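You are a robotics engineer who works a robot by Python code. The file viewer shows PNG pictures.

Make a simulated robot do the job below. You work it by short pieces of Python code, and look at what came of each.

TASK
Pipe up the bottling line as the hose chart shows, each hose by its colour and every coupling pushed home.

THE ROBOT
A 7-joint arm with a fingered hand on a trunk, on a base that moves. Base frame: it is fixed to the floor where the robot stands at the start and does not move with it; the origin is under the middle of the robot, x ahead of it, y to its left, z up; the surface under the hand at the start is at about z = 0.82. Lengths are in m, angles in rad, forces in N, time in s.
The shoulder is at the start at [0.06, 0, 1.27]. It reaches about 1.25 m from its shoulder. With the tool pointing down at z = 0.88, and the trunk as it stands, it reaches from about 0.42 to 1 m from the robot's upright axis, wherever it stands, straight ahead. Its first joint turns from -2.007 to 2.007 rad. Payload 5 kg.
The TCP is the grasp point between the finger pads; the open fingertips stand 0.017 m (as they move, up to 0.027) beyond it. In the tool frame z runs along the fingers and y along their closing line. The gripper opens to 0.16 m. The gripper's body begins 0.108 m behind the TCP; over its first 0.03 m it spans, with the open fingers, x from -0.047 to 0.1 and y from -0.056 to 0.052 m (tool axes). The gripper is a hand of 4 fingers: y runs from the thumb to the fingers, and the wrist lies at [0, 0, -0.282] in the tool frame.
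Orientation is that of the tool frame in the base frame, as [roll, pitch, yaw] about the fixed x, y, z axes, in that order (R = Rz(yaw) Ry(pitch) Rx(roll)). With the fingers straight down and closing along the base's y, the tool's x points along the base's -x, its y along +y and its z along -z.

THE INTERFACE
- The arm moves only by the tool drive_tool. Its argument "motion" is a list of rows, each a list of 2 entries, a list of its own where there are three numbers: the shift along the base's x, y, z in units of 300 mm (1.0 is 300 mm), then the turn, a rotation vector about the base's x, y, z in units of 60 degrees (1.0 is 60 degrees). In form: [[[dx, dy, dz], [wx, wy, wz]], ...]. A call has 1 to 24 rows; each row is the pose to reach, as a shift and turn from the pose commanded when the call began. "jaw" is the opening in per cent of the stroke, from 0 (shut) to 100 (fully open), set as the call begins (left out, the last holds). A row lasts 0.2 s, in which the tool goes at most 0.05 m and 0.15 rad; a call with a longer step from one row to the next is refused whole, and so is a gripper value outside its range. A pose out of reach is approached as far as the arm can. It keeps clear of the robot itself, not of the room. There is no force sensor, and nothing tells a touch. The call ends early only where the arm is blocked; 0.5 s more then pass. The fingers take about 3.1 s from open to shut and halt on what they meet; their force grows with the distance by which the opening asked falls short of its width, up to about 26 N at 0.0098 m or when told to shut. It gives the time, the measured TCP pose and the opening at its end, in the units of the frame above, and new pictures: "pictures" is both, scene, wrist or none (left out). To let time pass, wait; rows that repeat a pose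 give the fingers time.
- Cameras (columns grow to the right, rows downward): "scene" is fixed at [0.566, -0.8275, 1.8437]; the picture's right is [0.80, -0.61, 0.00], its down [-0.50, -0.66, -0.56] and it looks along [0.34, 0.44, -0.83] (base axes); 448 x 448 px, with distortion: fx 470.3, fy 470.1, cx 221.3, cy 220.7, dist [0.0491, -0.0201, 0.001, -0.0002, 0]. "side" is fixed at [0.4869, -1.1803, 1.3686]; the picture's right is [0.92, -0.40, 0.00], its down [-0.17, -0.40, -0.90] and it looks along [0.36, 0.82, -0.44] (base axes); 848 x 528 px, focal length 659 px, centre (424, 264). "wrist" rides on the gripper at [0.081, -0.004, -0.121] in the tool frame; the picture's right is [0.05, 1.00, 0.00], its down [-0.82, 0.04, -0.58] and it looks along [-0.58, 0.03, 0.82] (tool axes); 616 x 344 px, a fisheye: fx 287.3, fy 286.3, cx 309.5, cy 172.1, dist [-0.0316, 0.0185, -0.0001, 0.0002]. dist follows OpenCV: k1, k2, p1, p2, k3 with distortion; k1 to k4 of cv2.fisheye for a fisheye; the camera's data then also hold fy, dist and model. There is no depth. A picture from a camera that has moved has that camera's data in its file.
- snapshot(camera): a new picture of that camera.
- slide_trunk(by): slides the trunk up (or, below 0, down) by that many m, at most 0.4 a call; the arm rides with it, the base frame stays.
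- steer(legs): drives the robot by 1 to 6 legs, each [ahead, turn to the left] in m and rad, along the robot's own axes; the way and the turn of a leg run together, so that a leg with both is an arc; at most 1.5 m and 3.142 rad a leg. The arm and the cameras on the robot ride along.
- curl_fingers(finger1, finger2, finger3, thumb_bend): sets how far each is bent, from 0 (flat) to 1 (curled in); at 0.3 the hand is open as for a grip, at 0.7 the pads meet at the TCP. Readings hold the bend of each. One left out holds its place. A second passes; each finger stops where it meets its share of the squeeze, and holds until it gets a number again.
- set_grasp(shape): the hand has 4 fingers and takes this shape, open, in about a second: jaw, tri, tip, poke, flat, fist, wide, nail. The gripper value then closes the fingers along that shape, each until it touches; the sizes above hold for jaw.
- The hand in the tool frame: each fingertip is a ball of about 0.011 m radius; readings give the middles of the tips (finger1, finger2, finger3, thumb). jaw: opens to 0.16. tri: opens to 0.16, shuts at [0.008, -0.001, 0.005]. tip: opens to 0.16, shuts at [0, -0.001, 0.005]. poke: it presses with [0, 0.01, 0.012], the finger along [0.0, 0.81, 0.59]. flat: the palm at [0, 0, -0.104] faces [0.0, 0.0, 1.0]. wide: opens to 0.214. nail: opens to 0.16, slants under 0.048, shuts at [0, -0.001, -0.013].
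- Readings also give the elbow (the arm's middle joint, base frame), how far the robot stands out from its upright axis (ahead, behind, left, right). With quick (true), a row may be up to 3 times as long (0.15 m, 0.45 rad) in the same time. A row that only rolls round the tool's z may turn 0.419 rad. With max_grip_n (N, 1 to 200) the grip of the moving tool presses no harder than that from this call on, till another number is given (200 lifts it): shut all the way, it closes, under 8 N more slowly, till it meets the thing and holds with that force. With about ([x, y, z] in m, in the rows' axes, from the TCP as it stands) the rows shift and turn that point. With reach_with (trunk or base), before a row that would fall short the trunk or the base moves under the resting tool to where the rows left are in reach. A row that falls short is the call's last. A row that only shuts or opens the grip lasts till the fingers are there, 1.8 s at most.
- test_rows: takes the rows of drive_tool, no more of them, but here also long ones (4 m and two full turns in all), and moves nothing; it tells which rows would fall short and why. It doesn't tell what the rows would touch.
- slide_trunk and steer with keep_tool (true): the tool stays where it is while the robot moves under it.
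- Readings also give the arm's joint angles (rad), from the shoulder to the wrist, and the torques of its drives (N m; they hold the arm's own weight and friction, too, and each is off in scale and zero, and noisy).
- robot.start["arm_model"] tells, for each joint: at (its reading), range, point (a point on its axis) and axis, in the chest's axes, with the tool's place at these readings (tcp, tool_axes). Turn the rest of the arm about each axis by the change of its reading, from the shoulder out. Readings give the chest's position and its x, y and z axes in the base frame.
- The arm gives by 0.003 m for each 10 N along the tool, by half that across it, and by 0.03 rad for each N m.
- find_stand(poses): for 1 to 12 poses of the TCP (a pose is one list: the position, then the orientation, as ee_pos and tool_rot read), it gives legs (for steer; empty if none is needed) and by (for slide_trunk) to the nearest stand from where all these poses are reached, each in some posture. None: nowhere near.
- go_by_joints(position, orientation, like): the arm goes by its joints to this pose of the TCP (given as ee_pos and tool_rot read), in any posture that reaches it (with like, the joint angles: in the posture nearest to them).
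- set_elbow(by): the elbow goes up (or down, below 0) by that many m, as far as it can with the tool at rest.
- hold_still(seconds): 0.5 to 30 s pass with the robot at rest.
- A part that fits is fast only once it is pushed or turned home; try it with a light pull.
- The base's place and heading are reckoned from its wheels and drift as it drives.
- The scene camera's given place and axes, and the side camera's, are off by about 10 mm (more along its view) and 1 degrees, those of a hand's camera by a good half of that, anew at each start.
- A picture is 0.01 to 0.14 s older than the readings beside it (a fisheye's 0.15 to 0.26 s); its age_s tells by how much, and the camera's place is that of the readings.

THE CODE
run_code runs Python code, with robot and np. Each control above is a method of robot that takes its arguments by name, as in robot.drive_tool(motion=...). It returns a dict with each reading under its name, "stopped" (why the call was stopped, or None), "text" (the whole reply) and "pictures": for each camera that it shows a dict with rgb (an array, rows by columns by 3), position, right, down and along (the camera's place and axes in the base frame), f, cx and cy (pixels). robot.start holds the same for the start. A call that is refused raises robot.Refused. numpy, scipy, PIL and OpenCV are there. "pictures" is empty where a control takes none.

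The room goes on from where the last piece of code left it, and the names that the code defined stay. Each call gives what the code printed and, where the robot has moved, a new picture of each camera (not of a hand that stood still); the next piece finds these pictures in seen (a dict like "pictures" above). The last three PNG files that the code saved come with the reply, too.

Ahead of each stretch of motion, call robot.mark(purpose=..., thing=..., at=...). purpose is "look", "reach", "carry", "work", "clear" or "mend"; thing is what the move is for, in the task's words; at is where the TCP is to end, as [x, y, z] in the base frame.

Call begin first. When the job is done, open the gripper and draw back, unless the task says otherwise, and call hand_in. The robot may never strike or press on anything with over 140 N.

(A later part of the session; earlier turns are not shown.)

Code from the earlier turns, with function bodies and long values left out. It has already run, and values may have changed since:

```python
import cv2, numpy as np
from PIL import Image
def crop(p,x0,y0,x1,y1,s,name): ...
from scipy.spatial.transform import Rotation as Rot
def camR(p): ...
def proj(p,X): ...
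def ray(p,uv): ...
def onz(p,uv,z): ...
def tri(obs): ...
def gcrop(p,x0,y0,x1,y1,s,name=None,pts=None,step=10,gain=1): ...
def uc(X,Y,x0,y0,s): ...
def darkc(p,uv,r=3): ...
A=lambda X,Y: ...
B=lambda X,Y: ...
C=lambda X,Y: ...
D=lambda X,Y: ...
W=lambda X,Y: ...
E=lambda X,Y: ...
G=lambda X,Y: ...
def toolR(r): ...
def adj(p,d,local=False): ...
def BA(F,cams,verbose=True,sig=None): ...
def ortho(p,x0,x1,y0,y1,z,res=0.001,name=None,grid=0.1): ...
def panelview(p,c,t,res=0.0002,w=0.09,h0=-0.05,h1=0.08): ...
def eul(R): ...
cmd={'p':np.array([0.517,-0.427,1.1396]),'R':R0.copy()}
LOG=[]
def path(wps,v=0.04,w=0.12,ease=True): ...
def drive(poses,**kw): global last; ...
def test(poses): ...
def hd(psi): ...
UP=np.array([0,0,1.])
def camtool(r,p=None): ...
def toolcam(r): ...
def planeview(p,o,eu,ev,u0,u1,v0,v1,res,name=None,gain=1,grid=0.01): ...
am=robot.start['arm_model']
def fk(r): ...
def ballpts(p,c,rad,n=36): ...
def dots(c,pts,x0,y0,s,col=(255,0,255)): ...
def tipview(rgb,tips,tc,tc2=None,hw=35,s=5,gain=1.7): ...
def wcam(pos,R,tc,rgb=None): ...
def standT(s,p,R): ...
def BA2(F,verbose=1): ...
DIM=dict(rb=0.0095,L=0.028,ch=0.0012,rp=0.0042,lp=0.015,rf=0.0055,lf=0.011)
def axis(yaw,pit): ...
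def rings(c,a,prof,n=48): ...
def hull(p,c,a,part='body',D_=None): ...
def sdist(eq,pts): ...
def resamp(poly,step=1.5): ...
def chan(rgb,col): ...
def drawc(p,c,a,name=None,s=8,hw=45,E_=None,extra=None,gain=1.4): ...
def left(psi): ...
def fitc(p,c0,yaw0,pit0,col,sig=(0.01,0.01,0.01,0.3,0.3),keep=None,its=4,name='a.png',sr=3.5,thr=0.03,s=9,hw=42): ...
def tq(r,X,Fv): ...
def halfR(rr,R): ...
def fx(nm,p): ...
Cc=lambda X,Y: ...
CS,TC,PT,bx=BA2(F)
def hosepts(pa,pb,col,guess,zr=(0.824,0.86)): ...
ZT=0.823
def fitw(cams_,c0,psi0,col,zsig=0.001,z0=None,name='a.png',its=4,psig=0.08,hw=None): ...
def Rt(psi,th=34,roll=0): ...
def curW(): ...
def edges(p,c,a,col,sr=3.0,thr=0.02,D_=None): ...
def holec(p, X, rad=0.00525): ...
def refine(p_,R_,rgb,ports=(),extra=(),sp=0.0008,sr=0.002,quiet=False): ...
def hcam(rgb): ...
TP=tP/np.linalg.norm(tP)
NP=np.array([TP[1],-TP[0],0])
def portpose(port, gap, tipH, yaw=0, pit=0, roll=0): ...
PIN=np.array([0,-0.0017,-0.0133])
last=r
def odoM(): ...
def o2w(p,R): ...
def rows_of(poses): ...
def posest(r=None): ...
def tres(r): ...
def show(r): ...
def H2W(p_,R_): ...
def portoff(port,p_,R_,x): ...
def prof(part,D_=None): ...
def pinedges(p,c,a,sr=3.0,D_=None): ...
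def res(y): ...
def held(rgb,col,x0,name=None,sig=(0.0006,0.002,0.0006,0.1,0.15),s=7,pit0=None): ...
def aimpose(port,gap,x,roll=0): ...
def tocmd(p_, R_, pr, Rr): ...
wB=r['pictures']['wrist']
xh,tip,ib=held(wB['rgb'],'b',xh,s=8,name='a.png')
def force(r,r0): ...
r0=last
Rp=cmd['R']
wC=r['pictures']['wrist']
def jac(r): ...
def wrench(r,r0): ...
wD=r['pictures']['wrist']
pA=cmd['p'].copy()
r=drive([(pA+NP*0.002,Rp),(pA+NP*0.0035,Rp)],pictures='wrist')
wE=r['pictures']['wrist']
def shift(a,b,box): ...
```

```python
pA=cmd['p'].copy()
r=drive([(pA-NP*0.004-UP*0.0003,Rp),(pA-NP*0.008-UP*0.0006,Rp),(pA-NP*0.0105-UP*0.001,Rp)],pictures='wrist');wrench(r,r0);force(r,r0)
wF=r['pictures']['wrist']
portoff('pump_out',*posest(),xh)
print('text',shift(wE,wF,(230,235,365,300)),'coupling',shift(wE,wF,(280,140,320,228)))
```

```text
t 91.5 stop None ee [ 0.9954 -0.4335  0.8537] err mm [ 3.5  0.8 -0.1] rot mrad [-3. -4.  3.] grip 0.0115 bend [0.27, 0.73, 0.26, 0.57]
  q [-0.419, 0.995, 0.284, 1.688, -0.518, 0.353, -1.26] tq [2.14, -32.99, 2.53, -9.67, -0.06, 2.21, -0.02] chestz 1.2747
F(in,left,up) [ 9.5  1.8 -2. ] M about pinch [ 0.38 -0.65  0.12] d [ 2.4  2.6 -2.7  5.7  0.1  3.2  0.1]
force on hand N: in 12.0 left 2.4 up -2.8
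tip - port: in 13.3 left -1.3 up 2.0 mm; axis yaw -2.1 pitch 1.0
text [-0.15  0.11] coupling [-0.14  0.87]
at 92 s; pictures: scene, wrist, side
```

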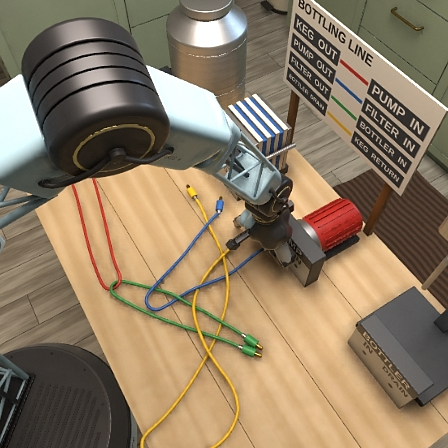

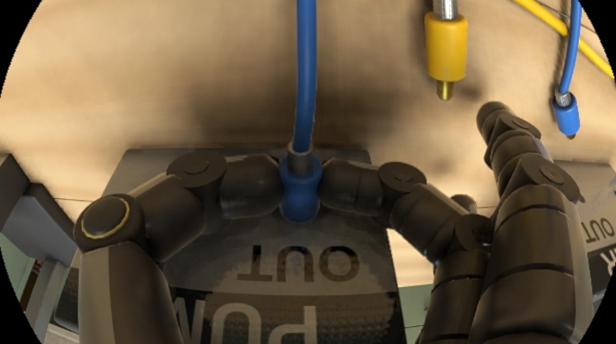

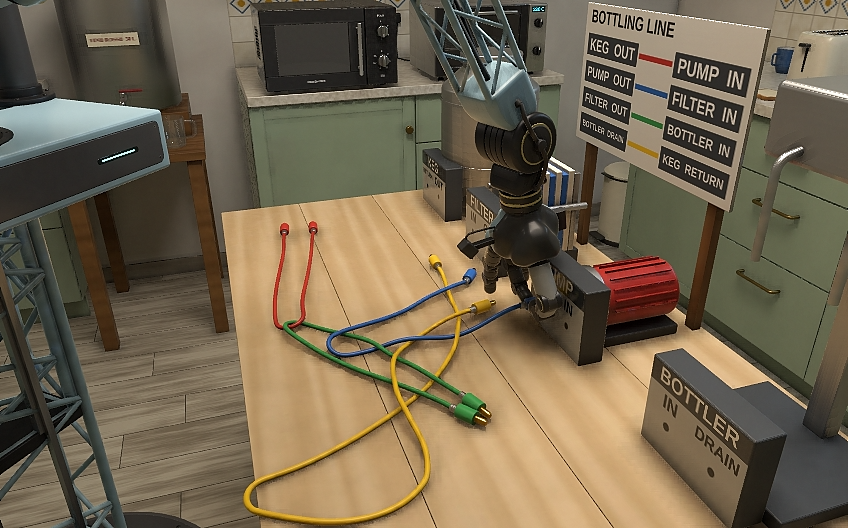

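```python
print(last['text'][:2500])
print(robot.start['arm_model'])
S={k:robot.snapshot(camera=k)['pictures'][k] for k in ['scene','side','wrist']}
Image.fromarray(S['scene']['rgb']).resize((896,896),Image.LANCZOS).save('a.png')
Image.fromarray(S['side']['rgb']).resize((1696,1056),Image.LANCZOS).save('b.png')
Image.fromarray(S['wrist']['rgb']).resize((1232,688),Image.LANCZOS).save('c.png')
```

```text
t: 91.5
ee_pos: [0.9937, -0.438, 0.8537]
tool_rot: [3.106, 0.173, 3.024]
grip_width: 0.0115
shape: nail
bend: [0.27, 0.73, 0.26, 0.57]
fingertips: [[0.0296, 0.0947, 0.005], [-0.0004, 0.0149, -0.0121], [-0.0298, 0.0952, 0.0046], [0.0002, -0.0198, -0.0157]]
joint angles: [-0.419, 0.995, 0.284, 1.688, -0.518, 0.353, -1.26]
joint torques: [2.14, -32.99, 2.53, -9.67, -0.06, 2.21, -0.02]
elbow: [0.6787, -0.4692, 1.5118]
joints allow a turn about the tool's z of: [5.585, -2.269]
trunk travel left (down, up): [-0.629, 0.361]
robot x, y, heading: [0.2258, -0.2534, -0.836]
stands out: [0.713, 0.31, 0.553, 0.35]
chest position: [0.2302, -0.2524, 1.2747]
chest axes: [[0.6683, -0.7439, -0.0001], [0.7439, 0.6683, -0.0005], [0.0005, 0.0003, 1.0]]
{'at': [1.16466, 0.50388, 0.53093, 1.86052, -0.32865, 0.86376, -2.04256], 'range': [[-1.95477, 1.95477], [-0.31416, 2.70526], [-2.56563, 2.56563], [0.03491, 2.56563], [-2.86234, 2.86234], [-2.00713, 2.00713], [-3.00197, 3.00197]], 'point': [[0.0599, 0.0001, -0.0999], [0.0599, 0.0002, 0.0001], [0.0885, -0.0663, 0.1312], [0.1881, -0.2426, 0.4193], [0.3053, -0.3181, 0.3547], [0.5175, -0.4267, 0.1513], [0.5175, -0.4268, 0.0813]], 'axis': [[0.0, -0.0001, -1.0], [0.9187, 0.395, 0.0], [0.1907, -0.4435, 0.8758], [0.617, 0.7481, 0.2445], [0.6773, -0.3465, -0.6491], [0.4545, 0.8907, -0.0012], [0.0001, -0.0014, -1.0]], 'slides': [False, False, False, False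, False, False, False], 'tcp': [0.5175, -0.427, -0.1304], 'tool_axes': [[-1.0, 0.0001, -0.0001], [0.0001, 1.0, -0.0014], [0.0001, -0.0014, -1.0]]}
at 92 s; pictures: a.png, b.png, c.png
```

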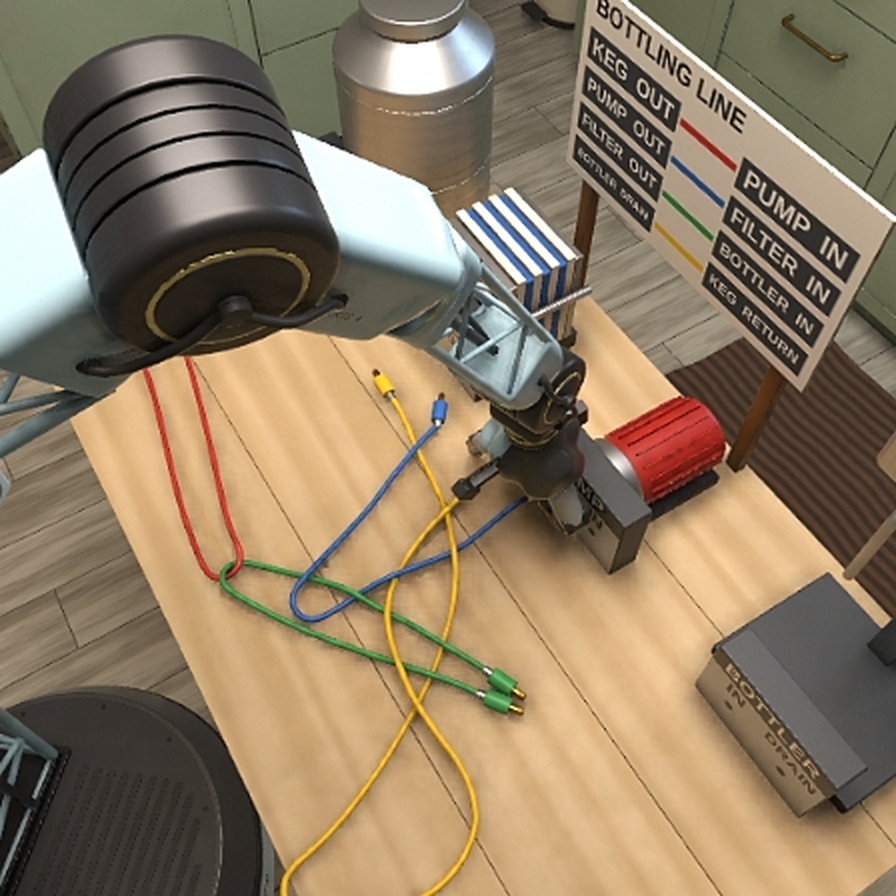

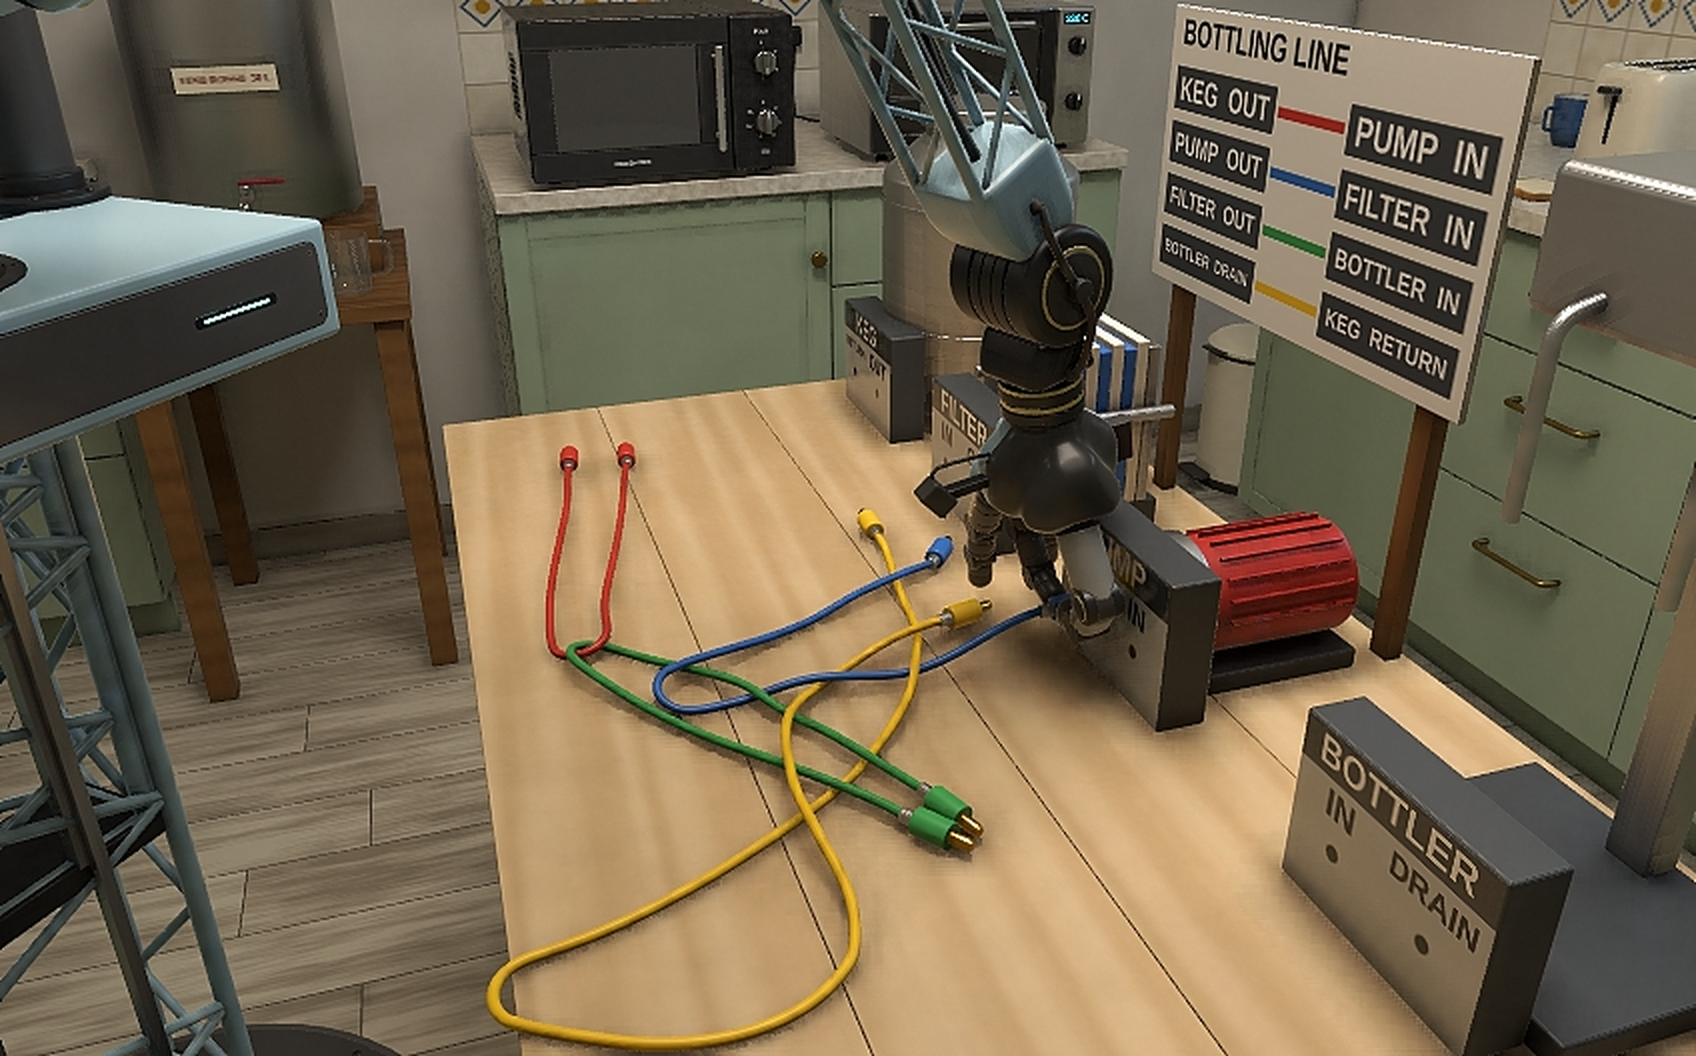

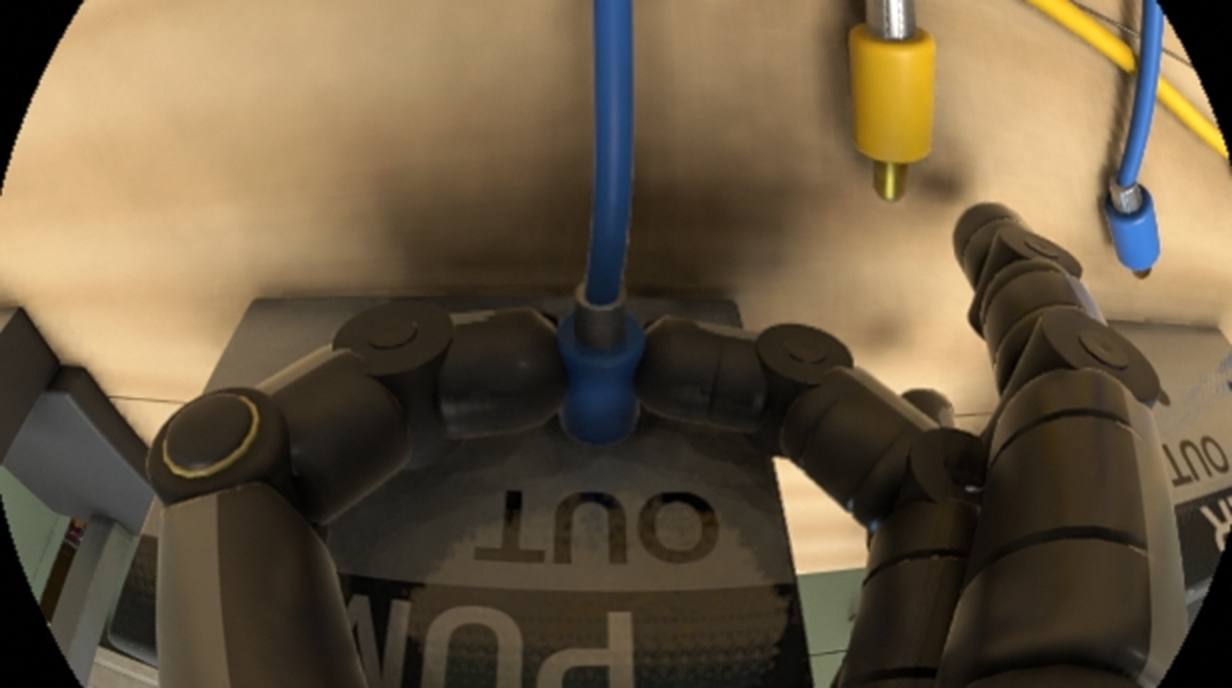

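```python
sc=fx('sc',S['scene']);sd=fx('sd',S['side'])
a=ortho(sc,0.5,1.12,-0.9,0.2,ZT+0.005,0.001);b=ortho(sd,0.5,1.12,-0.9,0.2,ZT+0.005,0.001)
Image.fromarray(np.vstack([a,b])).save('b.png')
a=ortho(sc,0.86,1.02,-0.32,-0.12,ZT+0.009,0.0003,grid=0.02);b=ortho(sd,0.86,1.02,-0.32,-0.12,ZT+0.009,0.0003,grid=0.02)
Image.fromarray(np.hstack([a,b])).save('c.png')
X,e=tri([(sc,np.array([383/2-.25,383/2-.25])),(sd,np.array([870/2-.25,522/2-.25]))]);print(X,e)
xY2=fitw([sc,sd],X,65,'y',zsig=0.002,z0=X[2],psig=0.1)
```

```text
[ 0.95159172 -0.17121742  0.83052589] [array([ 0.1, -0. ]), array([-0.2,  0.1])]
centre [ 0.9493 -0.1751  0.8306] yaw,pitch [79.3 -0. ] [22, 22]
at 92 s; pictures: b.png, c.png, a.png
```

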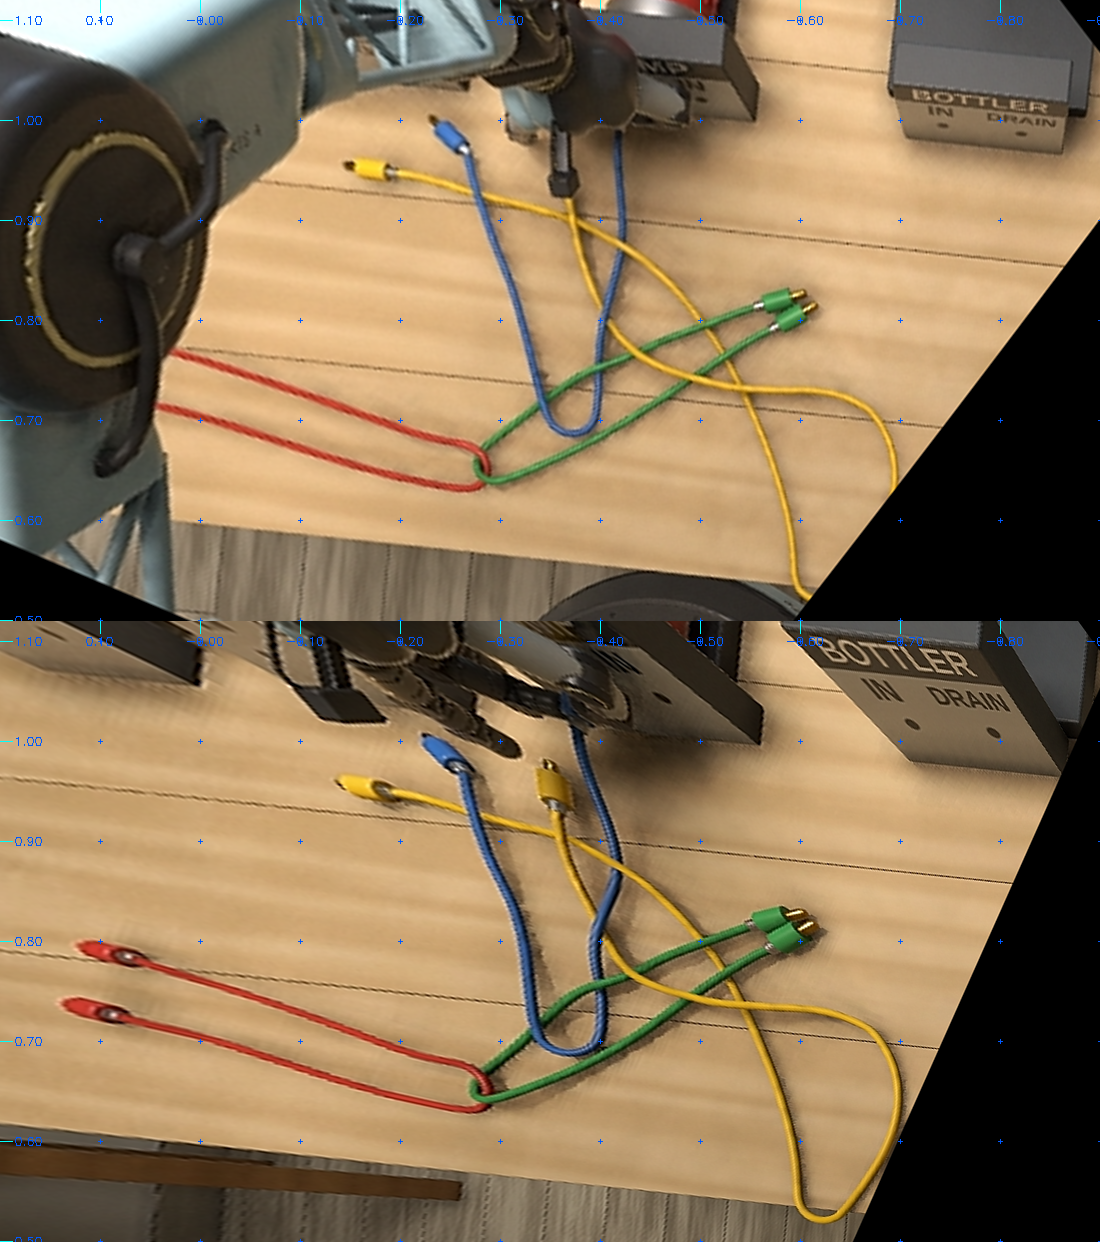

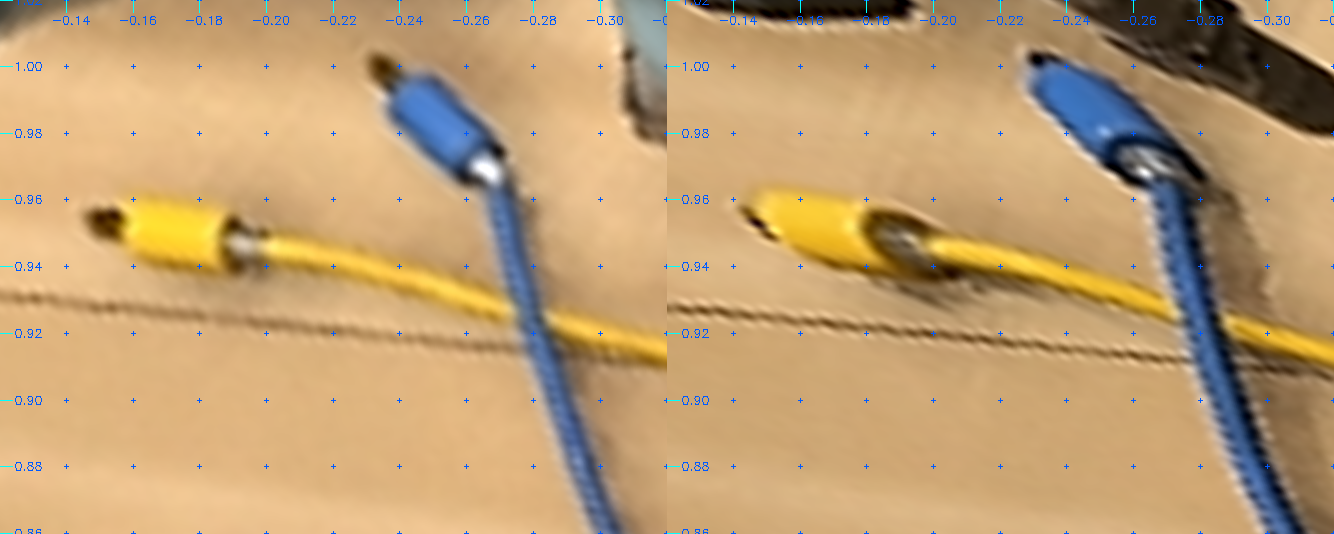

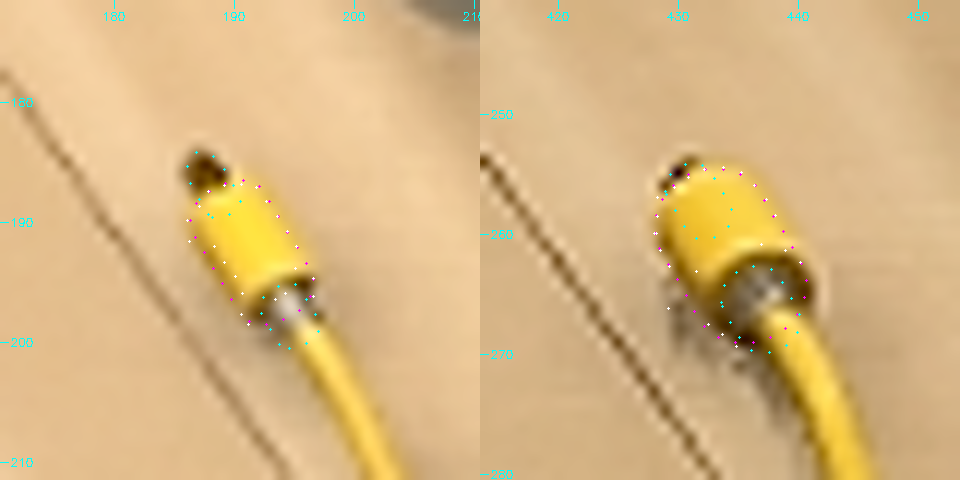

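```python
Wt=wcam(np.zeros(3),np.eye(3),TC,S['wrist']['rgb'])
def onx(p,uv,x):
    d=ray(p,uv);return p['position']+d*(x-p['position'][0])/d[0]
for nm,uv in dict(thk=(105,216.5),thk_out=(74,228),thk_low=(105,194.5),thd=(197,166),thd_out=(166,176),f2d=(403,173),f2p=(478,228),f1tip=(495,115),f1d=(517,124),f1p=(550,174)).items():
    for x in ((0.012,0.016) if not nm.startswith('f1') else (0.03,0.041)): print(nm,x,(onx(Wt,uv,x)*1e3).round(1))
p_,R_=posest()
W=wcam(p_,R_,TC,S['wrist']['rgb'])
gcrop(sd,470,220,620,340,8,'a.png',gain=1.6)
gcrop(sc,220,190,330,300,10,'b.png',gain=1.6)
gcrop(W,60,80,616,344,2,'c.png',gain=1.8,step=20)
print(last['fingertips'])
for c,R,r in LOG[-14:]: print(r['t'],r['shape'],r['grip_width'],r['bend'],r['fingertips'])
```

```text
thk 0.012 [ 12.  -69.5 -54.4]
thk 0.016 [ 16.  -65.1 -58. ]
thk_out 0.012 [ 12.  -80.6 -62.2]
thk_out 0.016 [ 16.  -75.5 -65.3]
thk_low 0.012 [ 12.  -76.9 -43.1]
thk_low 0.016 [ 16.  -72.1 -47.4]
thd 0.012 [ 12.  -42.9 -21.7]
thd 0.016 [ 16.  -40.2 -27.3]
thd_out 0.012 [ 12.  -53.9 -29.2]
thd_out 0.016 [ 16.  -50.5 -34.4]
f2d 0.012 [ 12.   39.4 -20.7]
f2d 0.016 [ 16.   36.8 -26.4]
f2p 0.012 [ 12.   60.6 -52. ]
f2p 0.016 [ 16.   56.7 -55.7]
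f1tip 0.03 [ 30.  100.6  11.9]
f1tip 0.041 [ 41.   75.8 -18.1]
f1d 0.03 [ 30.  111.9   4.2]
f1d 0.041 [ 41.   84.3 -23.9]
f1p 0.03 [ 30.   96.3 -42.5]
f1p 0.041 [ 41.   72.5 -59.1]
[[0.0296, 0.0947, 0.005], [-0.0004, 0.0149, -0.0121], [-0.0298, 0.0952, 0.0046], [0.0002, -0.0198, -0.0157]]
58.9 nail 0.0118 [0.15, 0.74, 0.14, 0.57] [[0.0296, 0.1099, -0.0048], [-0.0007, 0.0135, -0.0136], [-0.0298, 0.1115, -0.0041], [0.0002, -0.0191, -0.0147]]
61.2 nail 0.0276 [0.02, 0.68, 0.02, 0.53] [[0.0299, 0.1237, -0.0142], [0.0003, 0.0245, -0.0121], [-0.0293, 0.1252, -0.0147], [0.0001, -0.0269, -0.014]]
62.9 nail 0.0138 [0.1, 0.72, 0.17, 0.56] [[0.0295, 0.1154, -0.0068], [-0.0004, 0.0159, -0.0118], [-0.0302, 0.107, -0.0024], [-0.0001, -0.021, -0.0142]]
64.6 nail 0.0016 [0.02, 0.74, 0.01, 0.6] [[0.0297, 0.124, -0.0131], [-0.0002, 0.0099, -0.0114], [-0.0295, 0.1251, -0.0156], [0.0009, -0.015, -0.0142]]
80.9 nail 0.0265 [0.01, 0.69, 0.01, 0.53] [[0.0301, 0.1246, -0.0153], [-0.0001, 0.0239, -0.0115], [-0.03, 0.124, -0.0155], [0.0001, -0.0266, -0.0145]]
81.6 nail 0.027 [0.01, 0.69, 0.01, 0.53] [[0.0301, 0.1246, -0.0153], [-0.0001, 0.0239, -0.0115], [-0.03, 0.124, -0.0155], [-0.0001, -0.0258, -0.0152]]
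82.5 nail 0.0148 [0.01, 0.72, 0.01, 0.56] [[0.0302, 0.124, -0.0146], [-0.0004, 0.0163, -0.0119], [-0.0299, 0.1241, -0.0143], [-0.0001, -0.0208, -0.0137]]
84.0 nail 0.0121 [0.22, 0.73, 0.25, 0.57] [[0.0305, 0.1009, 0.0025], [0.0001, 0.015, -0.0117], [-0.0301, 0.097, 0.0037], [-0.0005, -0.0198, -0.0152]]
85.9 nail 0.0115 [0.27, 0.73, 0.27, 0.57] [[0.0296, 0.0947, 0.005], [0.0001, 0.015, -0.0117], [-0.0298, 0.0952, 0.0046], [-0.0005, -0.0198, -0.0152]]
87.4 nail 0.0114 [0.27, 0.73, 0.27, 0.57] [[0.0296, 0.0947, 0.005], [0.0001, 0.015, -0.0117], [-0.0298, 0.0952, 0.0046], [-0.0005, -0.0198, -0.0152]]
89.0 nail 0.0125 [0.27, 0.73, 0.27, 0.57] [[0.0296, 0.0947, 0.005], [0.0004, 0.0153, -0.0126], [-0.0298, 0.0952, 0.0046], [-0.0004, -0.02, -0.0153]]
89.7 nail 0.0121 [0.27, 0.73, 0.26, 0.57] [[0.0296, 0.0947, 0.005], [-0.0004, 0.0149, -0.0121], [-0.0298, 0.0952, 0.0046], [0.0002, -0.0198, -0.0157]]
90.4 nail 0.0122 [0.27, 0.73, 0.26, 0.57] [[0.0296, 0.0947, 0.005], [-0.0004, 0.0149, -0.0121], [-0.0298, 0.0952, 0.0046], [0.0002, -0.0198, -0.0157]]
91.5 nail 0.0115 [0.27, 0.73, 0.26, 0.57] [[0.0296, 0.0947, 0.005], [-0.0004, 0.0149, -0.0121], [-0.0298, 0.0952, 0.0046], [0.0002, -0.0198, -0.0157]]
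at 92 s; pictures: a.png, b.png, c.png
```

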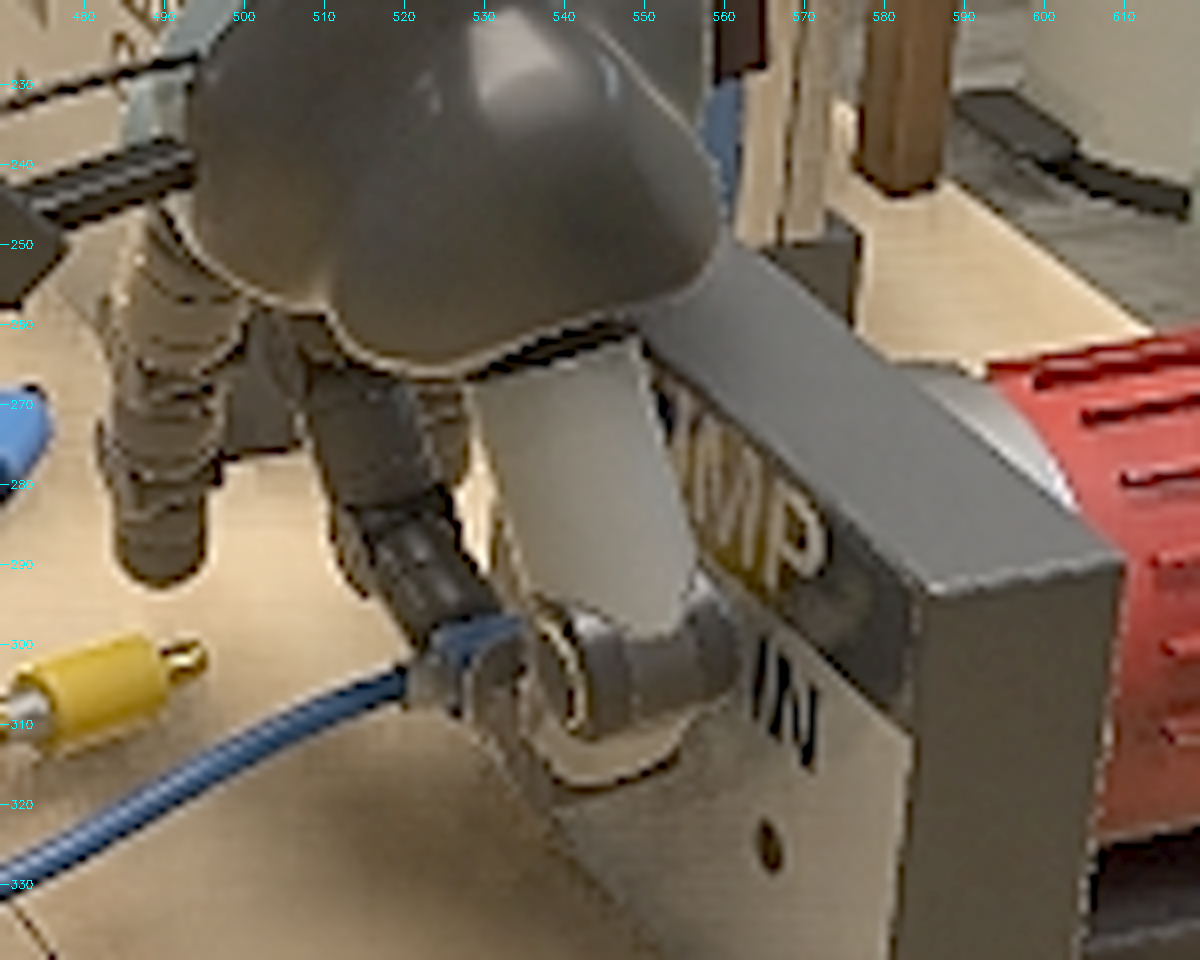

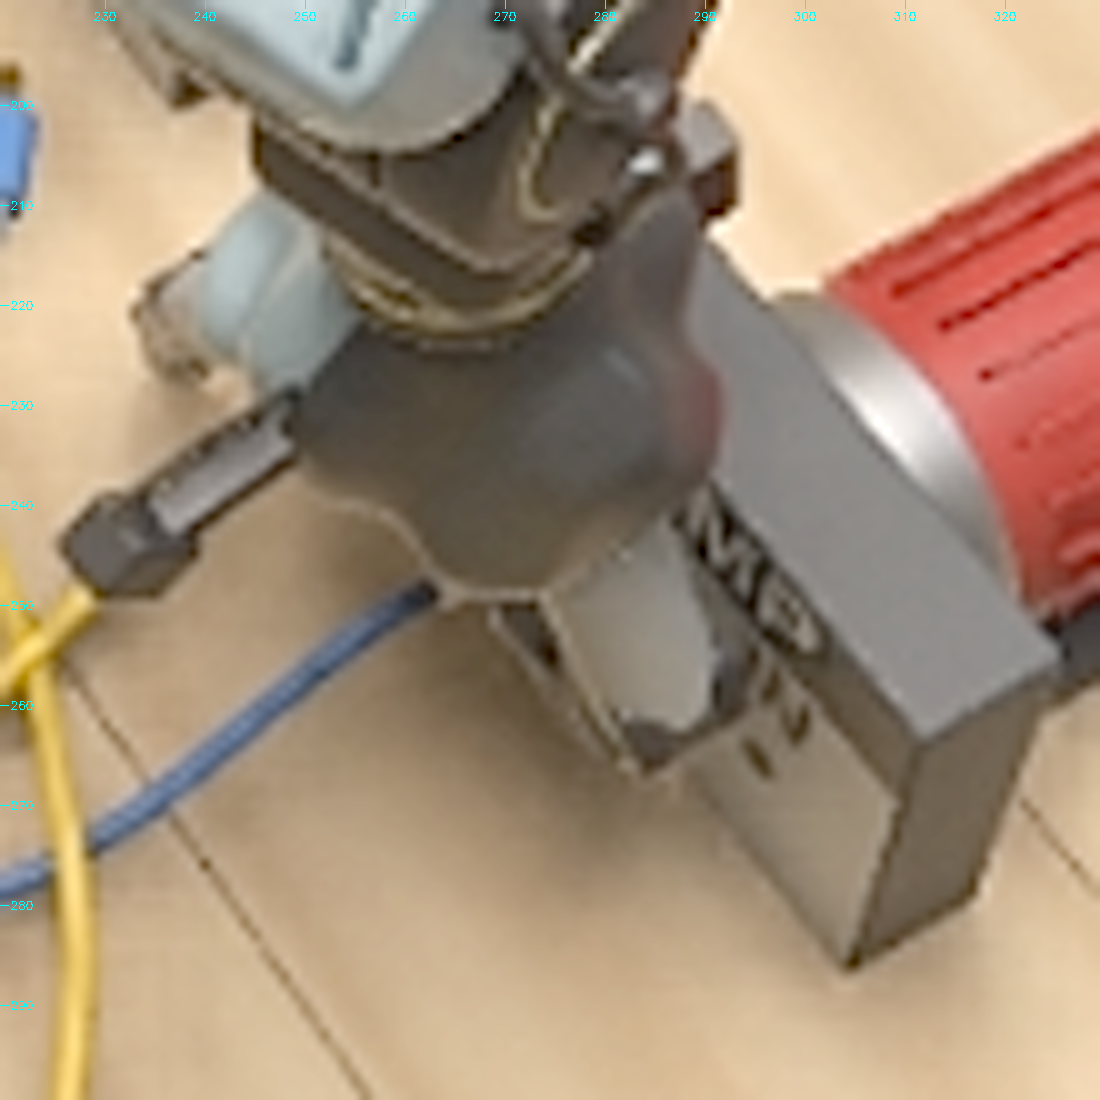

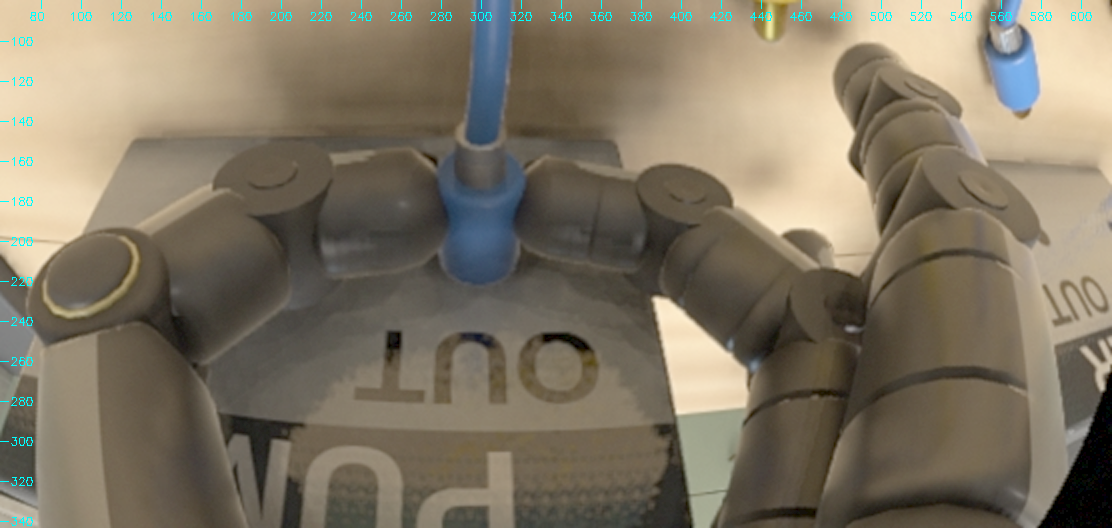

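```python
def hp(P,R): return (np.array(P,float)-R@PIN,R)
def pinch(): return cmd['p']+cmd['R']@PIN
P0=pinch()+NP*0.003;R_0=cmd['R'].copy()
psi=87;Rg=Rt(psi,12,2.2);Pg=np.array([0.9493,-0.1751,ZT+0.008])-hd(80)*0.007+left(psi)*0.003
wps=[hp(P0-NP*0.028+UP*0.035,R_0),hp([0.93,-0.31,0.905],Rt(42,12,2.2)),hp(Pg+UP*0.04+left(psi)*0.004,Rg)]
robot.mark(purpose='clear',thing='blue coupling in PUMP OUT',at=wps[0][0].tolist())
drive([hp(P0,R_0)],pictures='none')
drive([hp(P0,R_0)],jaw=17,pictures='none')
robot.mark(purpose='reach',thing='yellow coupling for KEG RETURN',at=wps[-1][0].tolist())
ps=path(wps,v=0.03,w=0.13);print(len(ps));r=drive(ps)
```

```text
t 92.0 stop None ee [ 0.9956 -0.4335  0.8536] err mm [ 0.7  1.1 -0.2] rot mrad [-0. -3.  2.] grip 0.0115 bend [0.27, 0.73, 0.26, 0.57]
  q [-0.419, 0.997, 0.286, 1.684, -0.518, 0.356, -1.262] tq [2.79, -34.16, 2.09, -14.21, -0.3, 0.41, -0.07] chestz 1.2747
t 93.7 stop None ee [ 0.9952 -0.4351  0.8532] err mm [ 0.2 -0.5 -0.6] rot mrad [ 4. -2. -2.] grip 0.0278 bend [0.03, 0.68, 0.0, 0.53]
  q [-0.414, 1.0, 0.288, 1.684, -0.517, 0.356, -1.262] tq [-0.66, -35.42, 5.97, -13.98, -0.05, -0.32, -0.1] chestz 1.2747
16
t 97.3 stop None ee [ 0.9405 -0.1796  0.8598] err mm [ 1.5 -0.8  1.7] rot mrad [-4.  4.  4.] grip 0.0274 bend [0.03, 0.69, 0.01, 0.53]
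  q [-0.36, 1.168, 0.796, 1.714, -0.899, 0.675, -2.372] tq [0.43, -33.26, 12.19, -9.09, -0.11, -0.24, -0.07] chestz 1.2747
at 97 s; pictures: scene, wrist, side
```

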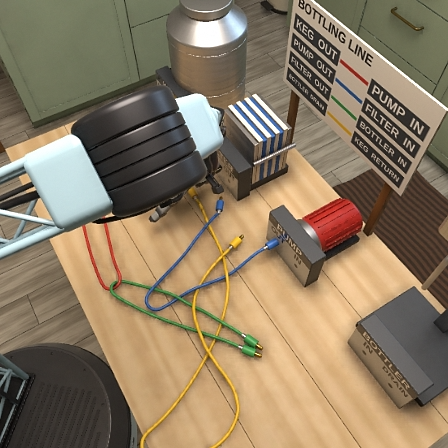

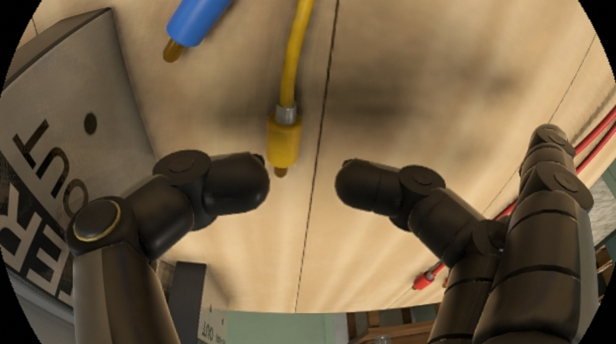

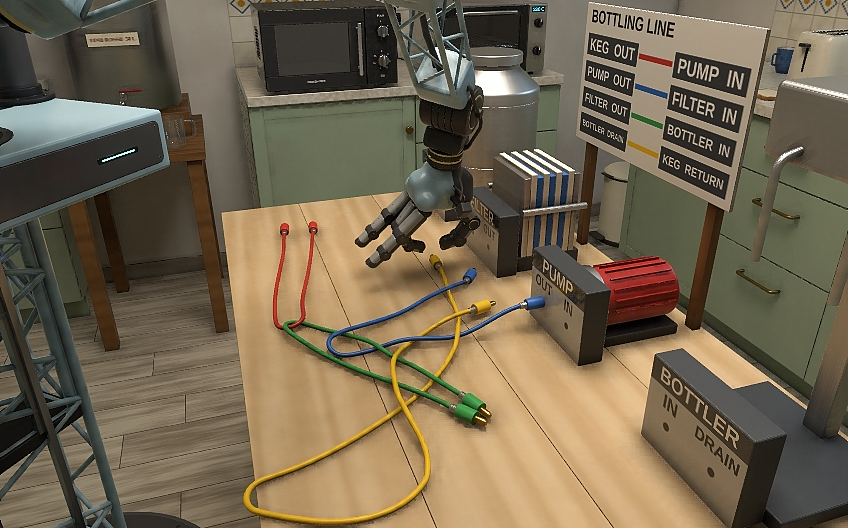

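```python
sc=fx('sc',seen['scene']);sd=fx('sd',seen['side'])
def seat(port,col,cams,name=None,s=16,hw=22):
    ims=[]
    for p in cams:
        c=PT[port]-NP*DIM['L']/2;u,v=proj(p,c)[0]
        a=gcrop(p,u-hw,v-hw,u+hw,v+hw,s,gain=1.4,step=0);b=a.copy()
        for part in('body','fer'):
            poly=hull(p,c,NP,part)[0];q=((poly-[int(u-hw),int(v-hw)]+.5)*s).astype(np.int32);cv2.polylines(b,[q],True,(255,255,255),1)
        ims.append(np.vstack([a,b]))
    im=np.hstack(ims)
    if name: Image.fromarray(im).save(name)
    return im
seat('pump_out','b',[sd,sc],'b.png',s=14,hw=18)
p_,R_=posest();pr,Rr=refine(p_,R_,seen['wrist']['rgb'],['fil_out'])
W=curW();xw=fitw([W],[0.9493,-0.1751],80,'y',zsig=0.0003,psig=0.005)
ortho(W,0.86,1.06,-0.30,-0.10,ZT+0.009,0.00025,'c.png',grid=0.02);
```

```text
fil_out seen off mm (left,up) 5.5 1.9 dia 9.9
pose corr [ 0.5 -4.5 -2.5  0.9  1.5 -2.5] res [-0.3 -0.9]
centre [ 0.9522 -0.1711  0.8316] yaw,pitch [81.7  0.1] [81]
at 97 s; pictures: b.png, a.png, c.png
```

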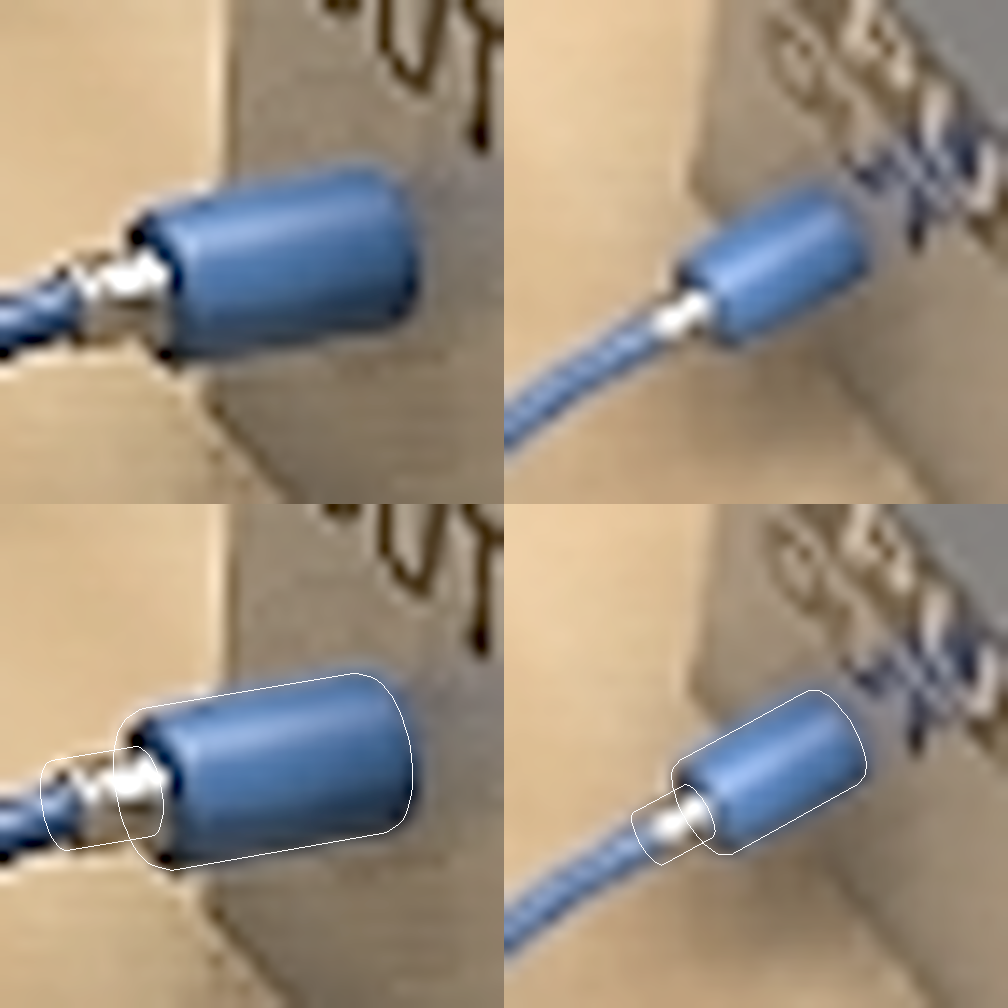

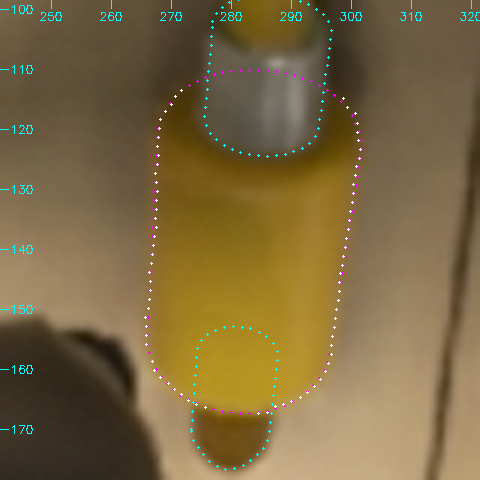

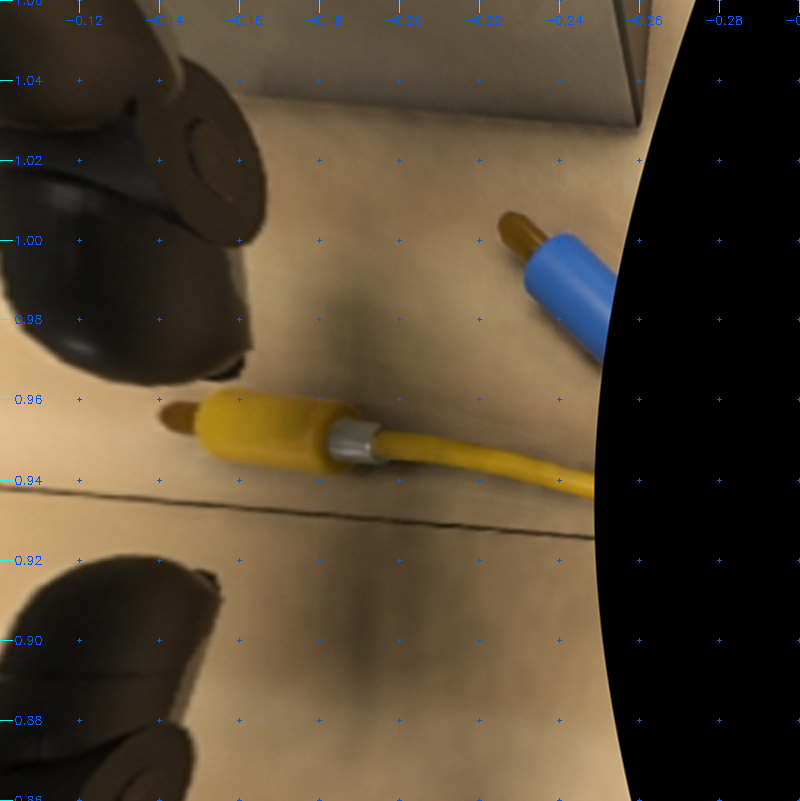

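```python
def grasp_pose(xw,back=0.007,mis=0,side=0,dz=0.008,th=12,ro=2.2):
    psi=np.degrees(xw[3]);R=Rt(psi+mis,th,ro)
    P=np.array([xw[0],xw[1],ZT+dz])-hd(psi)*back+left(psi+mis)*side
    return P,R
Pg,Rg=grasp_pose(xw,0.007,7,0.002)
rfree=last
robot.mark(purpose='reach',thing='yellow coupling for KEG RETURN',at=hp(Pg,Rg)[0].tolist())
ps=path([hp(Pg+UP*0.016,Rg)],v=0.014,ease=False)+[hp(Pg+UP*0.008,Rg),hp(Pg+UP*0.003,Rg),hp(Pg,Rg)]
r=drive(ps);force(r,rfree)
```

```text
t 98.9 stop None ee [ 0.949  -0.1753  0.8202] err mm [ 2.  -0.1  2.1] rot mrad [-2.  0.  1.] grip 0.0276 bend [0.03, 0.69, 0.01, 0.53]
  q [-0.393, 1.234, 0.766, 1.662, -0.93, 0.654, -2.396] tq [-0.36, -31.19, 10.45, -5.68, 0.05, 0.67, -0.07] chestz 1.2744
force on hand N: in 3.7 left 0.7 up 2.8
at 99 s; pictures: scene, wrist, side
```

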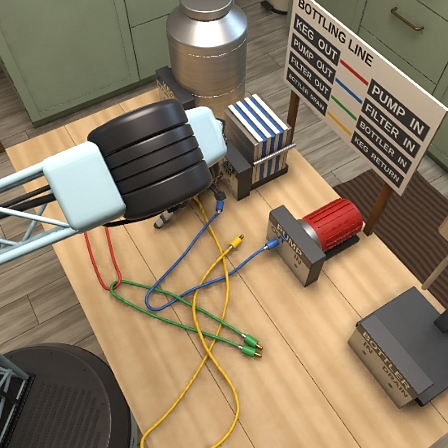

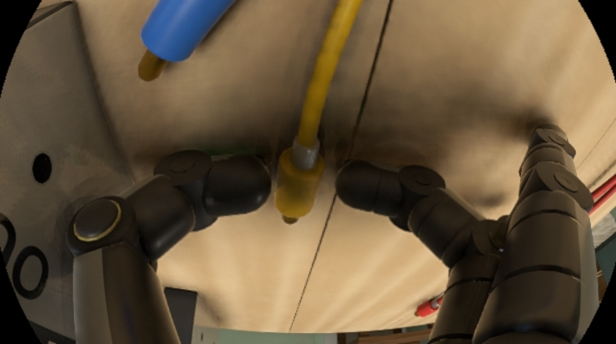

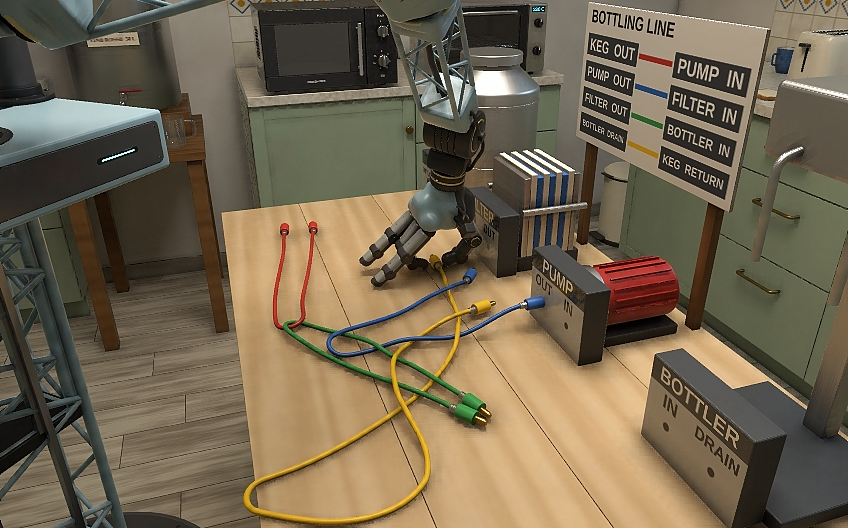

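```python
x0,im=fitc(hcam(seen['wrist']['rgb']),[0.007,-0.001,-0.002],np.radians(-7),0,'y',sig=(0.01,0.01,0.01,0.3,0.01))
for c,R,r in LOG[-12:]: print(r['t'],(c*1e3).round(1),(o2w(r['ee_pos'],toolR(r))[0]*1e3).round(1),r['grip_width'])
```

```text
centre mm [-0.3 -1.1  0.9] yaw,pitch [-6.7  0. ] front [14.  -2.8  0.9] tip [28.4 -4.5  0.9] n 109 med 0.34
82.5 [ 950.4 -423.8  818.1] [ 951.6 -422.5  818.7] 0.0148
84.0 [ 950.4 -423.8  834.1] [ 950.6 -422.5  834.2] 0.0121
85.9 [ 963.  -431.   854.5] [ 963.2 -430.7  856. ] 0.0115
87.4 [ 979.1 -431.9  851.8] [ 979.3 -430.3  851.9] 0.0114
89.0 [ 998.4 -434.9  851.8] [ 990.8 -433.4  853. ] 0.0125
89.7 [ 998.9 -435.   854.8] [ 995.5 -432.6  854.5] 0.0121
90.4 [1002.4 -435.4  854.8] [ 994.8 -434.6  854.6] 0.0122
91.5 [ 992.  -434.3  853.8] [ 995.4 -433.5  853.7] 0.0115
92.0 [ 994.9 -434.6  853.8] [ 995.6 -433.5  853.6] 0.0115
93.7 [ 994.9 -434.6  853.8] [ 995.2 -435.1  853.2] 0.0278
97.3 [ 939.  -178.8  858.1] [ 940.5 -179.6  859.8] 0.0274
98.9 [ 947.  -175.1  818.1] [ 949.  -175.3  820.2] 0.0276
at 99 s; pictures: a.png
```

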